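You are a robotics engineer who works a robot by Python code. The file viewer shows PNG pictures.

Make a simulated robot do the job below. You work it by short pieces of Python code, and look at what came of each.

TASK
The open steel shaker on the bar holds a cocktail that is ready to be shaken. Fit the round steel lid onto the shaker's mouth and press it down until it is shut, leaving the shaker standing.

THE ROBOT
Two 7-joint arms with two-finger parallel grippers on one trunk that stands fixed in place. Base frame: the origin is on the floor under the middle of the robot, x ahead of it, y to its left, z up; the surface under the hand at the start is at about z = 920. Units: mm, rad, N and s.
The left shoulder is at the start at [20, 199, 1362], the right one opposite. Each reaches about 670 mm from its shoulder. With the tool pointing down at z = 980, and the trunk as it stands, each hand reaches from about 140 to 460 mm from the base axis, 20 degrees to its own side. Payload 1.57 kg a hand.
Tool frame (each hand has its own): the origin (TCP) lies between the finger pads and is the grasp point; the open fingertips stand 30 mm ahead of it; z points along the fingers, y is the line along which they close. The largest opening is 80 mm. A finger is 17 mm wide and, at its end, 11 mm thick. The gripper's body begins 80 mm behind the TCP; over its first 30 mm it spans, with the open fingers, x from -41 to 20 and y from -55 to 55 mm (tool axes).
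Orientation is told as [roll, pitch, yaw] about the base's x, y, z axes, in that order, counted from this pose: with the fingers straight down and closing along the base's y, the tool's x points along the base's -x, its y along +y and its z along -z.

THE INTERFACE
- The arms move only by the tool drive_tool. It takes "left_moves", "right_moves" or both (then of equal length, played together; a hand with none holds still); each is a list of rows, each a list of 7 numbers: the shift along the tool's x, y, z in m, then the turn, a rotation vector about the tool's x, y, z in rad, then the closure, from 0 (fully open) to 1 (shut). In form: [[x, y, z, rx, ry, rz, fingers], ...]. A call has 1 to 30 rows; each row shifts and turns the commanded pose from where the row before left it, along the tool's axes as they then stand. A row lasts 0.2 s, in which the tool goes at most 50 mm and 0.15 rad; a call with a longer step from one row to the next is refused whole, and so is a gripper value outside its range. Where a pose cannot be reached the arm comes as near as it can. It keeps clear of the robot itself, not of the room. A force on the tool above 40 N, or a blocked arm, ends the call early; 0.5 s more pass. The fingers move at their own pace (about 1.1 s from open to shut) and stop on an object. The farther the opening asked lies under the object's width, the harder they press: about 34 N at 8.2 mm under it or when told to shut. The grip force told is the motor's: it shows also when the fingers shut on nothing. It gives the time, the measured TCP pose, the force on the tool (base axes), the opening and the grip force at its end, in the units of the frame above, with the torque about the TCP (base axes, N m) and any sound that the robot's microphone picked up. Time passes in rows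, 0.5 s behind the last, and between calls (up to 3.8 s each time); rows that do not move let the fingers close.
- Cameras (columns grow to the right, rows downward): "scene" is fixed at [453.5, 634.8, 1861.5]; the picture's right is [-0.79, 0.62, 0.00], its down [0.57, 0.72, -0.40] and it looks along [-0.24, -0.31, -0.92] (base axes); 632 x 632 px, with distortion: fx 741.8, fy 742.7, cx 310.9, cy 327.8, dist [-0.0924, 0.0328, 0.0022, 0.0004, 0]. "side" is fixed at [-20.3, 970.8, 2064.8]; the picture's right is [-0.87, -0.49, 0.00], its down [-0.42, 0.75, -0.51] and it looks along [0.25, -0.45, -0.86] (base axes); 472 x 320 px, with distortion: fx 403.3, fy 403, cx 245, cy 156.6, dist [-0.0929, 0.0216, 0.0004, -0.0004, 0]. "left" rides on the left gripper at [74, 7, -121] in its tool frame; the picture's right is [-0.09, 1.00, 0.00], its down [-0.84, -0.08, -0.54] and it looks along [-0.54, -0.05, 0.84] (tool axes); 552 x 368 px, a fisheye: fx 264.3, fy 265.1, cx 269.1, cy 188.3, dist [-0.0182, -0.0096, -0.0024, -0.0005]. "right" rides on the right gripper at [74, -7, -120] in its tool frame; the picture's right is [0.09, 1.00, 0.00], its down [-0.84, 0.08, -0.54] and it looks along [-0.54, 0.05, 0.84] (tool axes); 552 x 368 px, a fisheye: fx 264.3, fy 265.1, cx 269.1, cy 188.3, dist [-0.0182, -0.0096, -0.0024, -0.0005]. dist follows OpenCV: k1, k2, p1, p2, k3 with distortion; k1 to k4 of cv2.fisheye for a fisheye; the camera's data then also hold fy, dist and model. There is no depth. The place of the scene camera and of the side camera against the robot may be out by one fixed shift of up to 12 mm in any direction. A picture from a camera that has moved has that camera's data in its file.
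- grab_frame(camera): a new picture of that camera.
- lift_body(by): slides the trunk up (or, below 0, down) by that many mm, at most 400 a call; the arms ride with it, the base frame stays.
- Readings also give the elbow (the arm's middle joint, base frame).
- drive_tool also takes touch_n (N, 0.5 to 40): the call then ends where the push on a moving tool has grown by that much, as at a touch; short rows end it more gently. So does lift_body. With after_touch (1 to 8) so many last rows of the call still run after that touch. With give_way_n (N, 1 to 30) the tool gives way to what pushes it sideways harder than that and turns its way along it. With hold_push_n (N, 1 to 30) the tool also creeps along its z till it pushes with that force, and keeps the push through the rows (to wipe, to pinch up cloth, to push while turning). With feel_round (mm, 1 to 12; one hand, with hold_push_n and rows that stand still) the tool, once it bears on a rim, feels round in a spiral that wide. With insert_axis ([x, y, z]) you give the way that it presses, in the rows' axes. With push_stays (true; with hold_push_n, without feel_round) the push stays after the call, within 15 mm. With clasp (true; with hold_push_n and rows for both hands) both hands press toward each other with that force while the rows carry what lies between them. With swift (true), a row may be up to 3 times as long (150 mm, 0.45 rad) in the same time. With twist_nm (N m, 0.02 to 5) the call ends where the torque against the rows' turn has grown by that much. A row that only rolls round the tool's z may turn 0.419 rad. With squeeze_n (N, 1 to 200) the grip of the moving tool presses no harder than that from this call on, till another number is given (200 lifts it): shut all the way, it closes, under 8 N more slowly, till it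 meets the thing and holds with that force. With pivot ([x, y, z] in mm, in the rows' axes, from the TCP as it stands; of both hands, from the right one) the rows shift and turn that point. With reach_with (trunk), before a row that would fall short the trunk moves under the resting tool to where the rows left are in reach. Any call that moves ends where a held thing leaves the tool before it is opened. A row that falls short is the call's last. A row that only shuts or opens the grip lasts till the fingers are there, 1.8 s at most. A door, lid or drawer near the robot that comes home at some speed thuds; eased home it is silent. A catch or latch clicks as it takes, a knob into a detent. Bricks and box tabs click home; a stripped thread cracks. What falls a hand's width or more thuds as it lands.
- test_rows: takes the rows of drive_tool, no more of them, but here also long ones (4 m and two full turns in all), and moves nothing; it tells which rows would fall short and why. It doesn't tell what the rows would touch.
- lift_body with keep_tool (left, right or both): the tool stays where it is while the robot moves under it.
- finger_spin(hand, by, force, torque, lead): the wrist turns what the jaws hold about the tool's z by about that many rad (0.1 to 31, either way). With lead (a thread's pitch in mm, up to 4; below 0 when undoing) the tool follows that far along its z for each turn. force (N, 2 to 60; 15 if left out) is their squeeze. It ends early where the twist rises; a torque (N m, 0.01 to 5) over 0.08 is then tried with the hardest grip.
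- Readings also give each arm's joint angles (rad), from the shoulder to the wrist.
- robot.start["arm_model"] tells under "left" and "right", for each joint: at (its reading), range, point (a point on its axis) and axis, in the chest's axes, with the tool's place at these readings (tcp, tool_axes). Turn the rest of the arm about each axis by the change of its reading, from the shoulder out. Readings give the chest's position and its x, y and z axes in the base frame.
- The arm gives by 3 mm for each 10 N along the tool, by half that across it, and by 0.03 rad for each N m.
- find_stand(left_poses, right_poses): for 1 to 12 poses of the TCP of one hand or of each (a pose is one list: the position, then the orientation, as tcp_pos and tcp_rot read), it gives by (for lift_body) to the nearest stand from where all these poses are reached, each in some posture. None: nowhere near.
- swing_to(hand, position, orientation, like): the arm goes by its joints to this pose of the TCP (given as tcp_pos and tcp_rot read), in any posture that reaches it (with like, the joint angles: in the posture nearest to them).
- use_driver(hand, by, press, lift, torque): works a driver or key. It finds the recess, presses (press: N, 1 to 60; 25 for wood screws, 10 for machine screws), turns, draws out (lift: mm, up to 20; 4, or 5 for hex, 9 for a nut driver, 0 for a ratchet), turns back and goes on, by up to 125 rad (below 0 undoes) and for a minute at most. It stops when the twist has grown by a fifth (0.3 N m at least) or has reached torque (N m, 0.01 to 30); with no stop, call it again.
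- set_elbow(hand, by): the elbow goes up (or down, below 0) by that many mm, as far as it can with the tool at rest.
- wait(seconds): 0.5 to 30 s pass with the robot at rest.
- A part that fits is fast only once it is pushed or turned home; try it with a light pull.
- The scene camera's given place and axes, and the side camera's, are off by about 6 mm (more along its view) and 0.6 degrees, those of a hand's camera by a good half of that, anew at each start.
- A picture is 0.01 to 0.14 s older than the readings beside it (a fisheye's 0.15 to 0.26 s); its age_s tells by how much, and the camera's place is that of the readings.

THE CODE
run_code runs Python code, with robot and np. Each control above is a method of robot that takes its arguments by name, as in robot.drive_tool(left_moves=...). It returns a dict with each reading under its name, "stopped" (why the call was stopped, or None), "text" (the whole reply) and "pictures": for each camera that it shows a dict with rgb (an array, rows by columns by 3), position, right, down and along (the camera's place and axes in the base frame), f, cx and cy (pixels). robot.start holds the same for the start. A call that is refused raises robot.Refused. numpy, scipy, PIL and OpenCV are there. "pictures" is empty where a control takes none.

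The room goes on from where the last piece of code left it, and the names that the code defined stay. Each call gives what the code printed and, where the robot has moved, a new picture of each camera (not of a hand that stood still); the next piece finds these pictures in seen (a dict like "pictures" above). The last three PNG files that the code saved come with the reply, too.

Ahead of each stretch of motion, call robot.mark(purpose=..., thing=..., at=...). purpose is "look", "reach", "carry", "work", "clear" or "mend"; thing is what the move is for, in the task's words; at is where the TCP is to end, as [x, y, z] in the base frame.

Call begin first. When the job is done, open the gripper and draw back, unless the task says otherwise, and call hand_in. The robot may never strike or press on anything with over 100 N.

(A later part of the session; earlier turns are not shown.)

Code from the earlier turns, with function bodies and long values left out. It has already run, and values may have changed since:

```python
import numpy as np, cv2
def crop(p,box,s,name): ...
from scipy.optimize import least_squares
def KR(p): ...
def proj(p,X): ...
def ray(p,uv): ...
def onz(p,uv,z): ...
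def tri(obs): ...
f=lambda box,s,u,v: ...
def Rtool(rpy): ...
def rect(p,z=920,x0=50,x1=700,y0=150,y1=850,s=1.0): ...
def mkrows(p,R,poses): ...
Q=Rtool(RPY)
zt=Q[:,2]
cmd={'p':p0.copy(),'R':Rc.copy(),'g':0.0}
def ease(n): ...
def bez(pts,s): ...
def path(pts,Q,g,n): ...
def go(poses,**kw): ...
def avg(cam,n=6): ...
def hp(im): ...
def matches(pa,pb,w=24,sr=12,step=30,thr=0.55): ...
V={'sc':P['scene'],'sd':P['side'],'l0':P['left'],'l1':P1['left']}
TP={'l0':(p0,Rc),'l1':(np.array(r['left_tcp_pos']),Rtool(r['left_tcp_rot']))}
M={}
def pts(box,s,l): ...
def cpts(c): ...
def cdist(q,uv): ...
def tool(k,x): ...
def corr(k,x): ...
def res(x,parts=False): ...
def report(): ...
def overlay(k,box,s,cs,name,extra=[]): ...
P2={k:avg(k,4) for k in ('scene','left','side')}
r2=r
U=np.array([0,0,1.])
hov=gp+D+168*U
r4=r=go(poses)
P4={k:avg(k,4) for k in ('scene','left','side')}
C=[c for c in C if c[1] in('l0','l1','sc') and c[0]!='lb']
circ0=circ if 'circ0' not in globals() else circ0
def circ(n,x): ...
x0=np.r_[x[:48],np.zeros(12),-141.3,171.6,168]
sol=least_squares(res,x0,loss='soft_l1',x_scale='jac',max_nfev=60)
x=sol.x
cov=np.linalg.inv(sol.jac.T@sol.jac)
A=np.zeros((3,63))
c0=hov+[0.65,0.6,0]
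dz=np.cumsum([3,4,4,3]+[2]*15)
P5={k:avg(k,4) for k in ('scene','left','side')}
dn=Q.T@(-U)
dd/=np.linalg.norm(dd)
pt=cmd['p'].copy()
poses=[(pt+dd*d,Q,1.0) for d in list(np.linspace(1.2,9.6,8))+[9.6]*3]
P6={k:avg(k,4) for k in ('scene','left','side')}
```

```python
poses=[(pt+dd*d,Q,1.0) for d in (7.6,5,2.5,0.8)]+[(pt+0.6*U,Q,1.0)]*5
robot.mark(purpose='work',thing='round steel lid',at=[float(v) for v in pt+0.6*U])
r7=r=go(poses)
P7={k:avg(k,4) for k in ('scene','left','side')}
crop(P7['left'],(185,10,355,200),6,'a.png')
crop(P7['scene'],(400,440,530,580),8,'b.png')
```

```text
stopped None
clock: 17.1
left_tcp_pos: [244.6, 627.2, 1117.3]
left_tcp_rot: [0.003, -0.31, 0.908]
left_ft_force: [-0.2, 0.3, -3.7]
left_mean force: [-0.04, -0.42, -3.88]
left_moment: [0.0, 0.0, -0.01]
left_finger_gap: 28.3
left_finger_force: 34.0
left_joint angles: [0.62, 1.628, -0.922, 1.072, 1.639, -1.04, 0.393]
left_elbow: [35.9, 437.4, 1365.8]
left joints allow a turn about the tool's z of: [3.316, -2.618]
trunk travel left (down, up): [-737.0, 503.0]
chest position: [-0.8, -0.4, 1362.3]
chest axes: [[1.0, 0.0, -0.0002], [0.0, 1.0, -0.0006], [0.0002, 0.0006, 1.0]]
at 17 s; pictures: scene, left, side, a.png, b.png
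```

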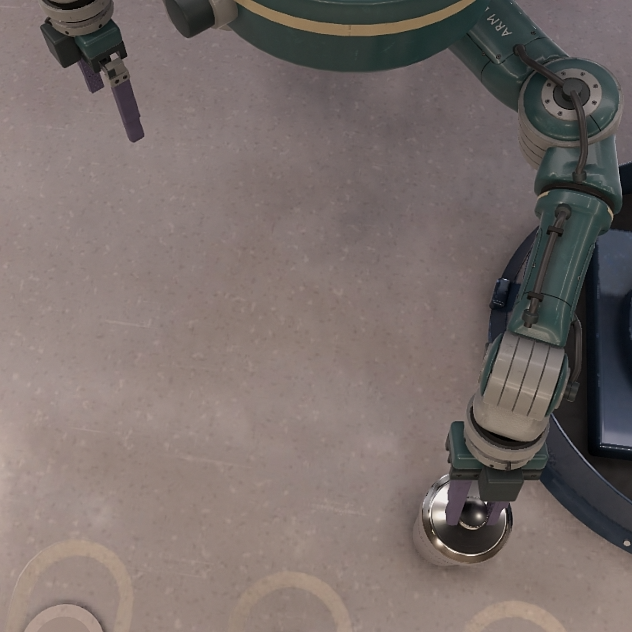

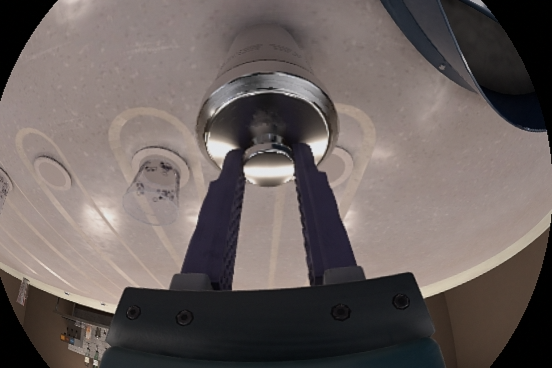

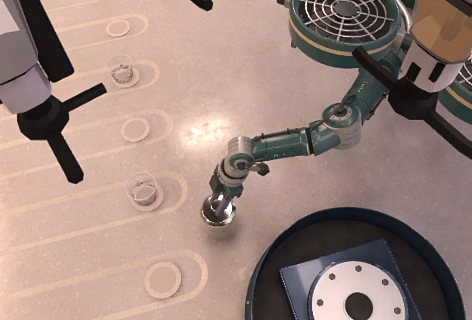

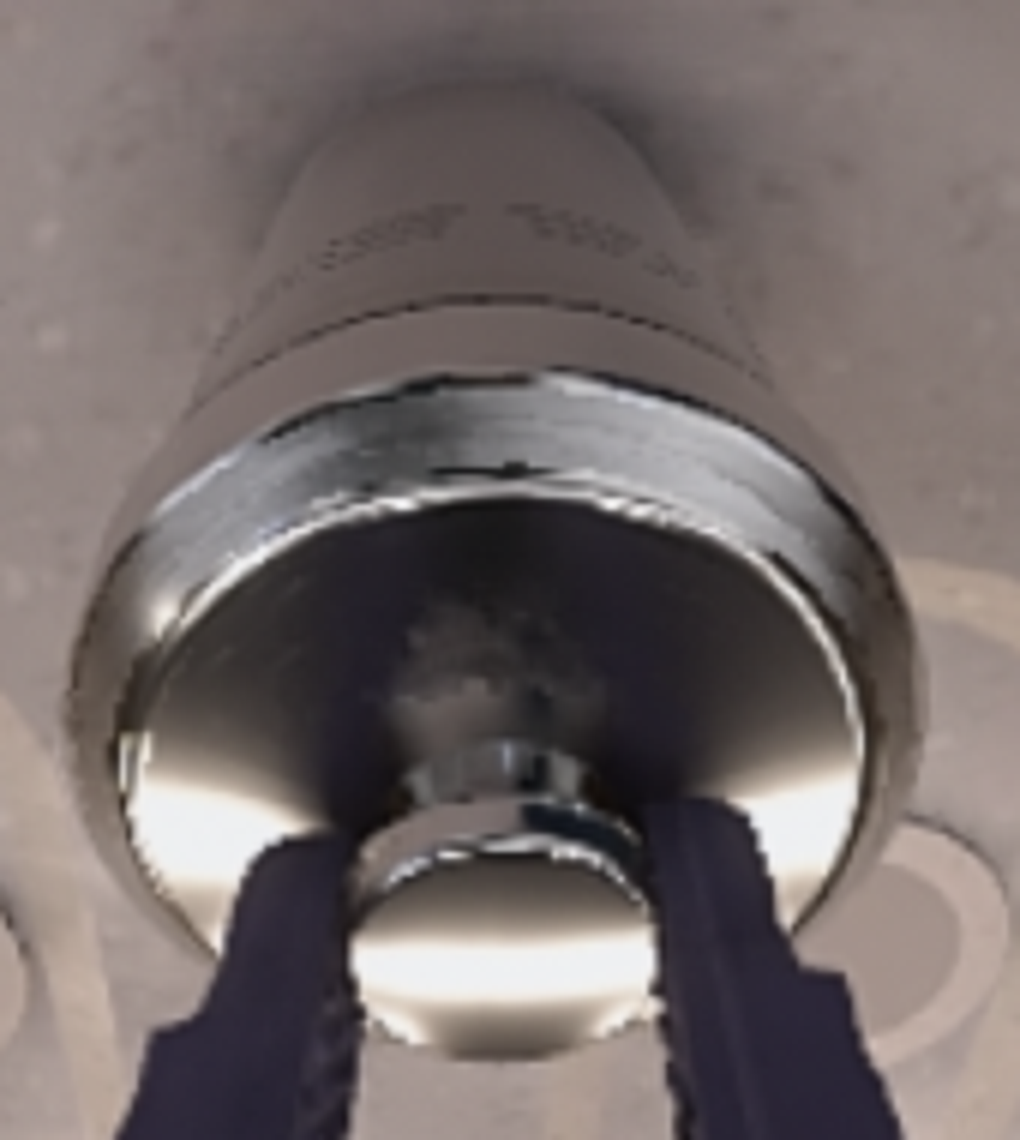

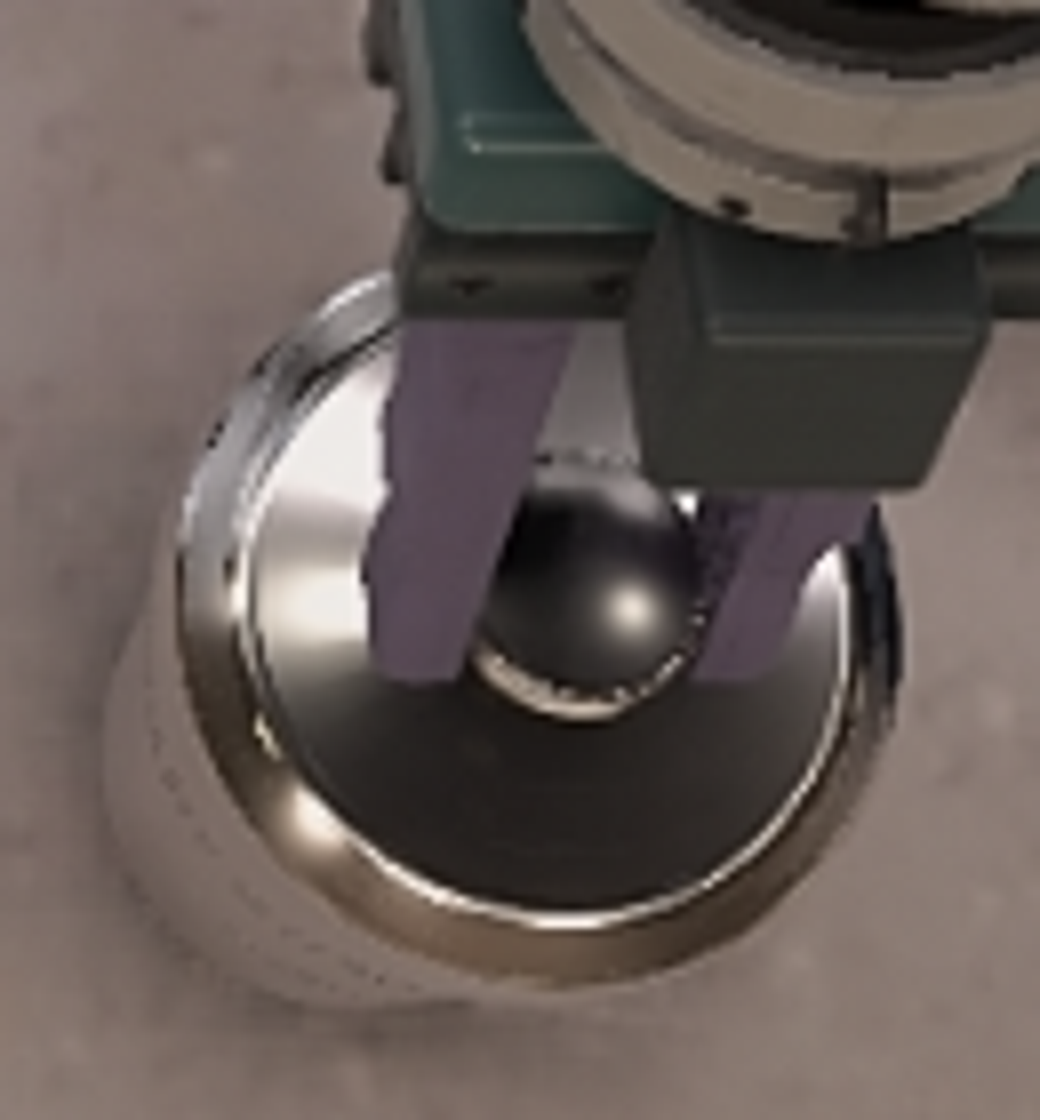

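```python
ps=pt-1.7*U
end=ps-95*zt+np.array([0,-35,0])
robot.mark(purpose='clear',thing='round steel lid',at=[float(v) for v in end])
poses=[(pt-0.6*U,Q,1.0),(ps,Q,1.0),(ps,Q,0.2)]
back=[(bez([ps,ps-55*zt,end],s),Q,0.2*(1-s)) for s in ease(8)]
t=robot.test_rows(left_moves=mkrows(cmd['p'],cmd['R'],poses+back))['text'];print(t)
r8=r=go(poses)
assert r['left_finger_gap']>50 and not r['stopped'] and 'every row' in t
r9=r=go(back)
P9={k:avg(k,4) for k in ('scene','left','side')}
crop(P9['left'],(185,0,355,190),6,'a.png')
V['sc9']=P9['scene'];V['sd9']=P9['side']
cs=[(x[19],x[20],circ(n,x)[2]-30,circ(n,x)[3]) for n in('Hsh','Hkt','Hsk')]+[circ('base',x)]
overlay('sc9',(400,440,530,580),8,cs,'b.png')
overlay('sd9',(180,165,260,250),10,cs,'c.png')
```

```text
every row is in reach
stopped None
clock: 18.4
left_tcp_pos: [244.6, 627.4, 1115.6]
left_tcp_rot: [0.003, -0.31, 0.908]
left_ft_force: [-0.8, -0.3, -0.5]
left_moment: [0.03, 0.0, 0.0]
left_finger_gap: 64.2
left_finger_force: 0.0
left_joint angles: [0.618, 1.625, -0.922, 1.066, 1.637, -1.04, 0.391]
left_elbow: [38.7, 439.9, 1364.8]
left joints allow a turn about the tool's z of: [3.316, -2.618]
trunk travel left (down, up): [-737.0, 503.0]
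chest position: [-0.7, -0.1, 1362.3]
chest axes: [[1.0, 0.0, 0.0], [0.0, 1.0, 0.0], [0.0, 0.0, 1.0]]
stopped None
clock: 20.7
left_tcp_pos: [227.2, 567.3, 1206.0]
left_tcp_rot: [-0.002, -0.319, 0.912]
left_ft_force: [-0.8, -0.3, 0.0]
left_moment: [0.01, 0.0, 0.01]
left_finger_gap: 80.2
left_finger_force: 0.0
left_joint angles: [0.852, 1.93, -0.956, 1.576, 1.613, -1.243, 0.663]
left_elbow: [-17.7, 430.4, 1416.4]
left joints allow a turn about the tool's z of: [3.665, -2.269]
trunk travel left (down, up): [-737.0, 503.0]
chest position: [-0.7, -0.1, 1362.4]
chest axes: [[1.0, 0.0, 0.0], [0.0, 1.0, 0.0], [0.0, 0.0, 1.0]]
at 21 s; pictures: scene, left, side, a.png, b.png, c.png
```

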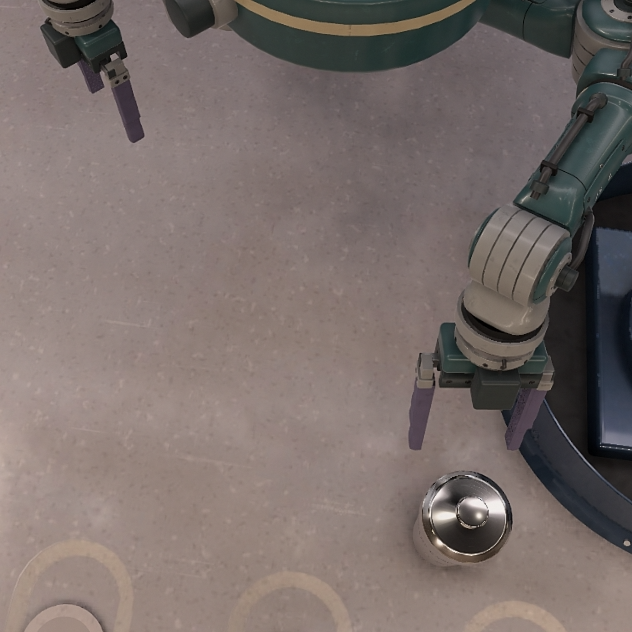

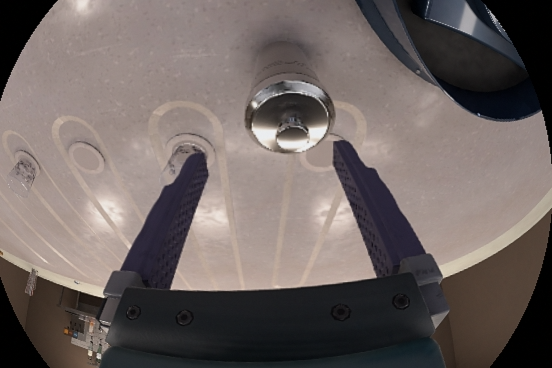

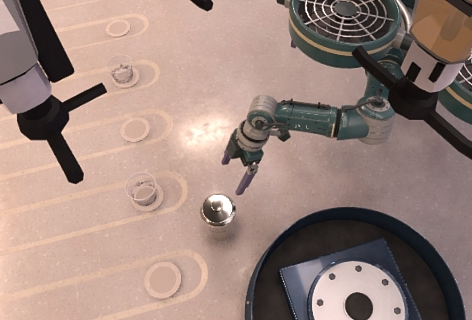

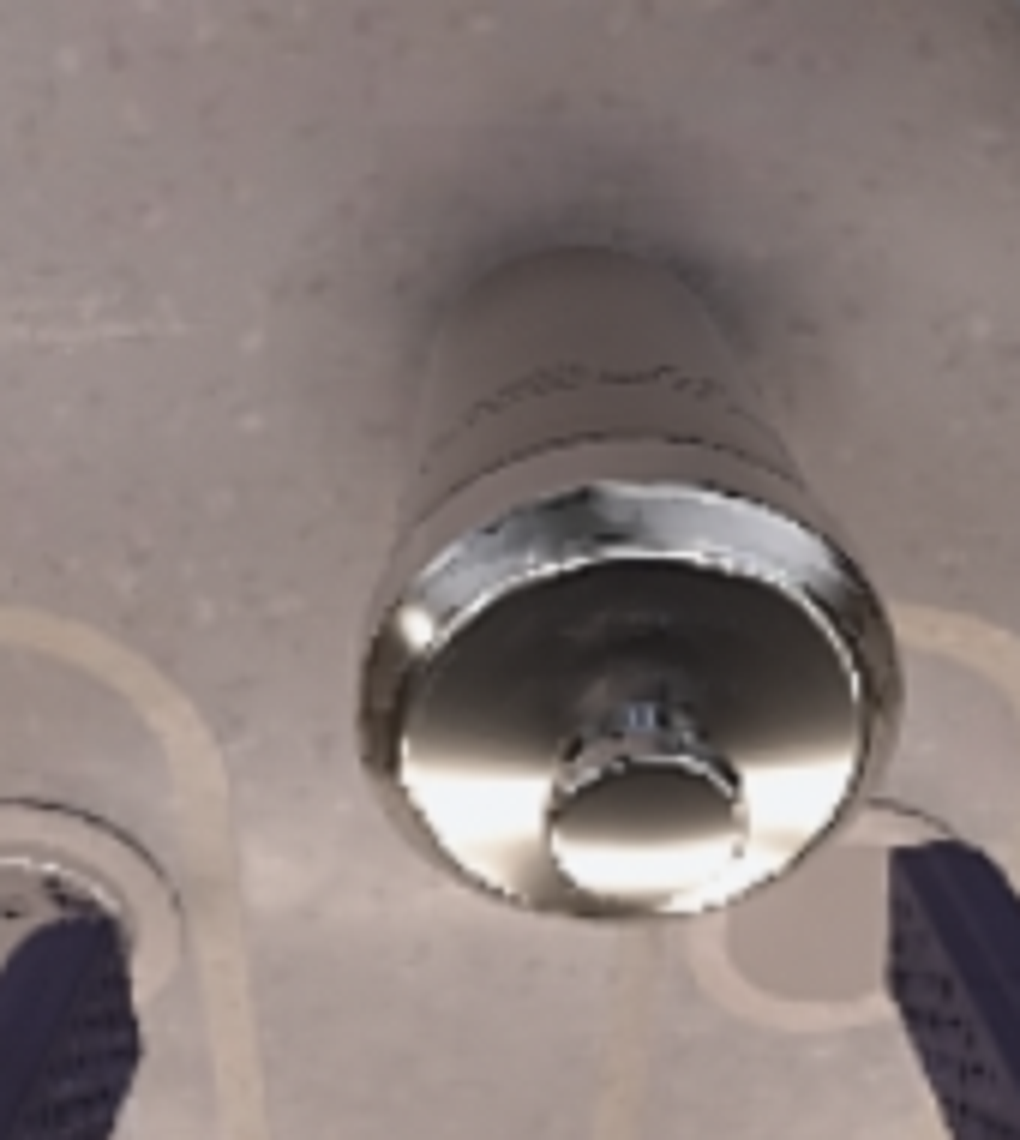

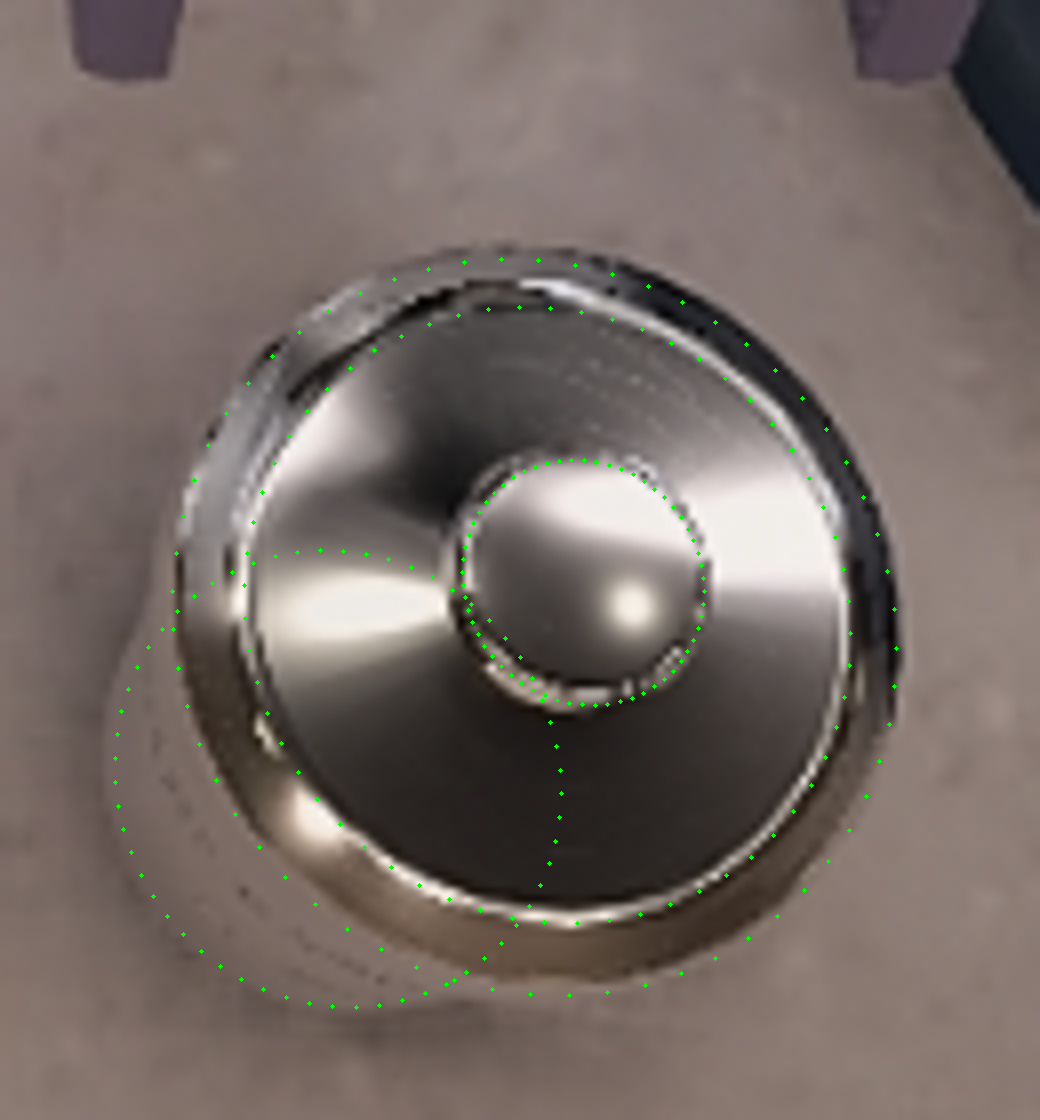

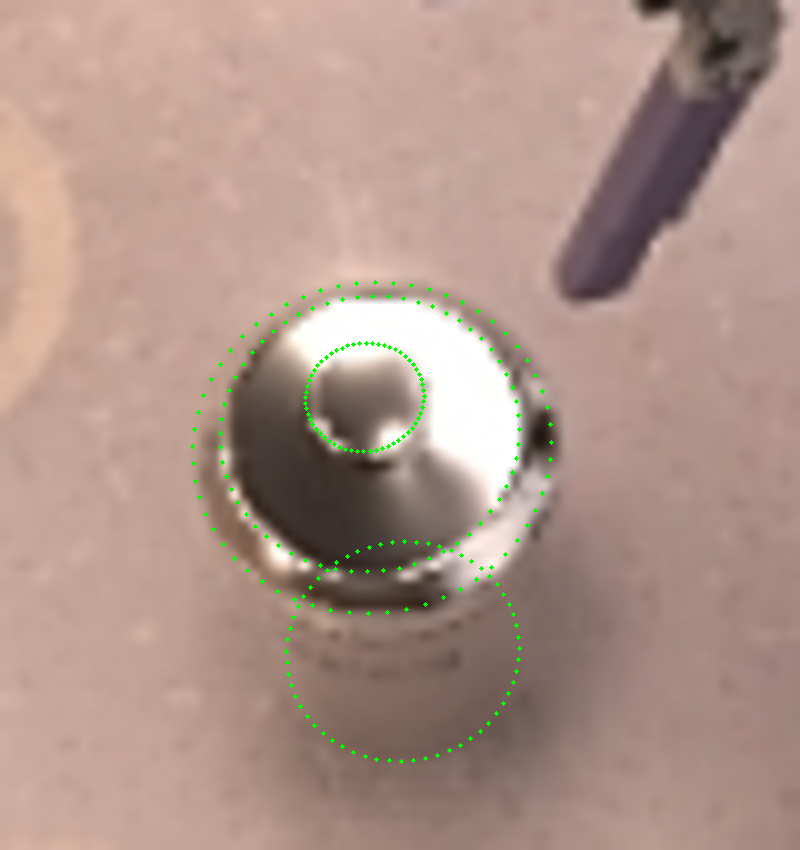

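Request:
hand_in()

```text
Handed in.
```

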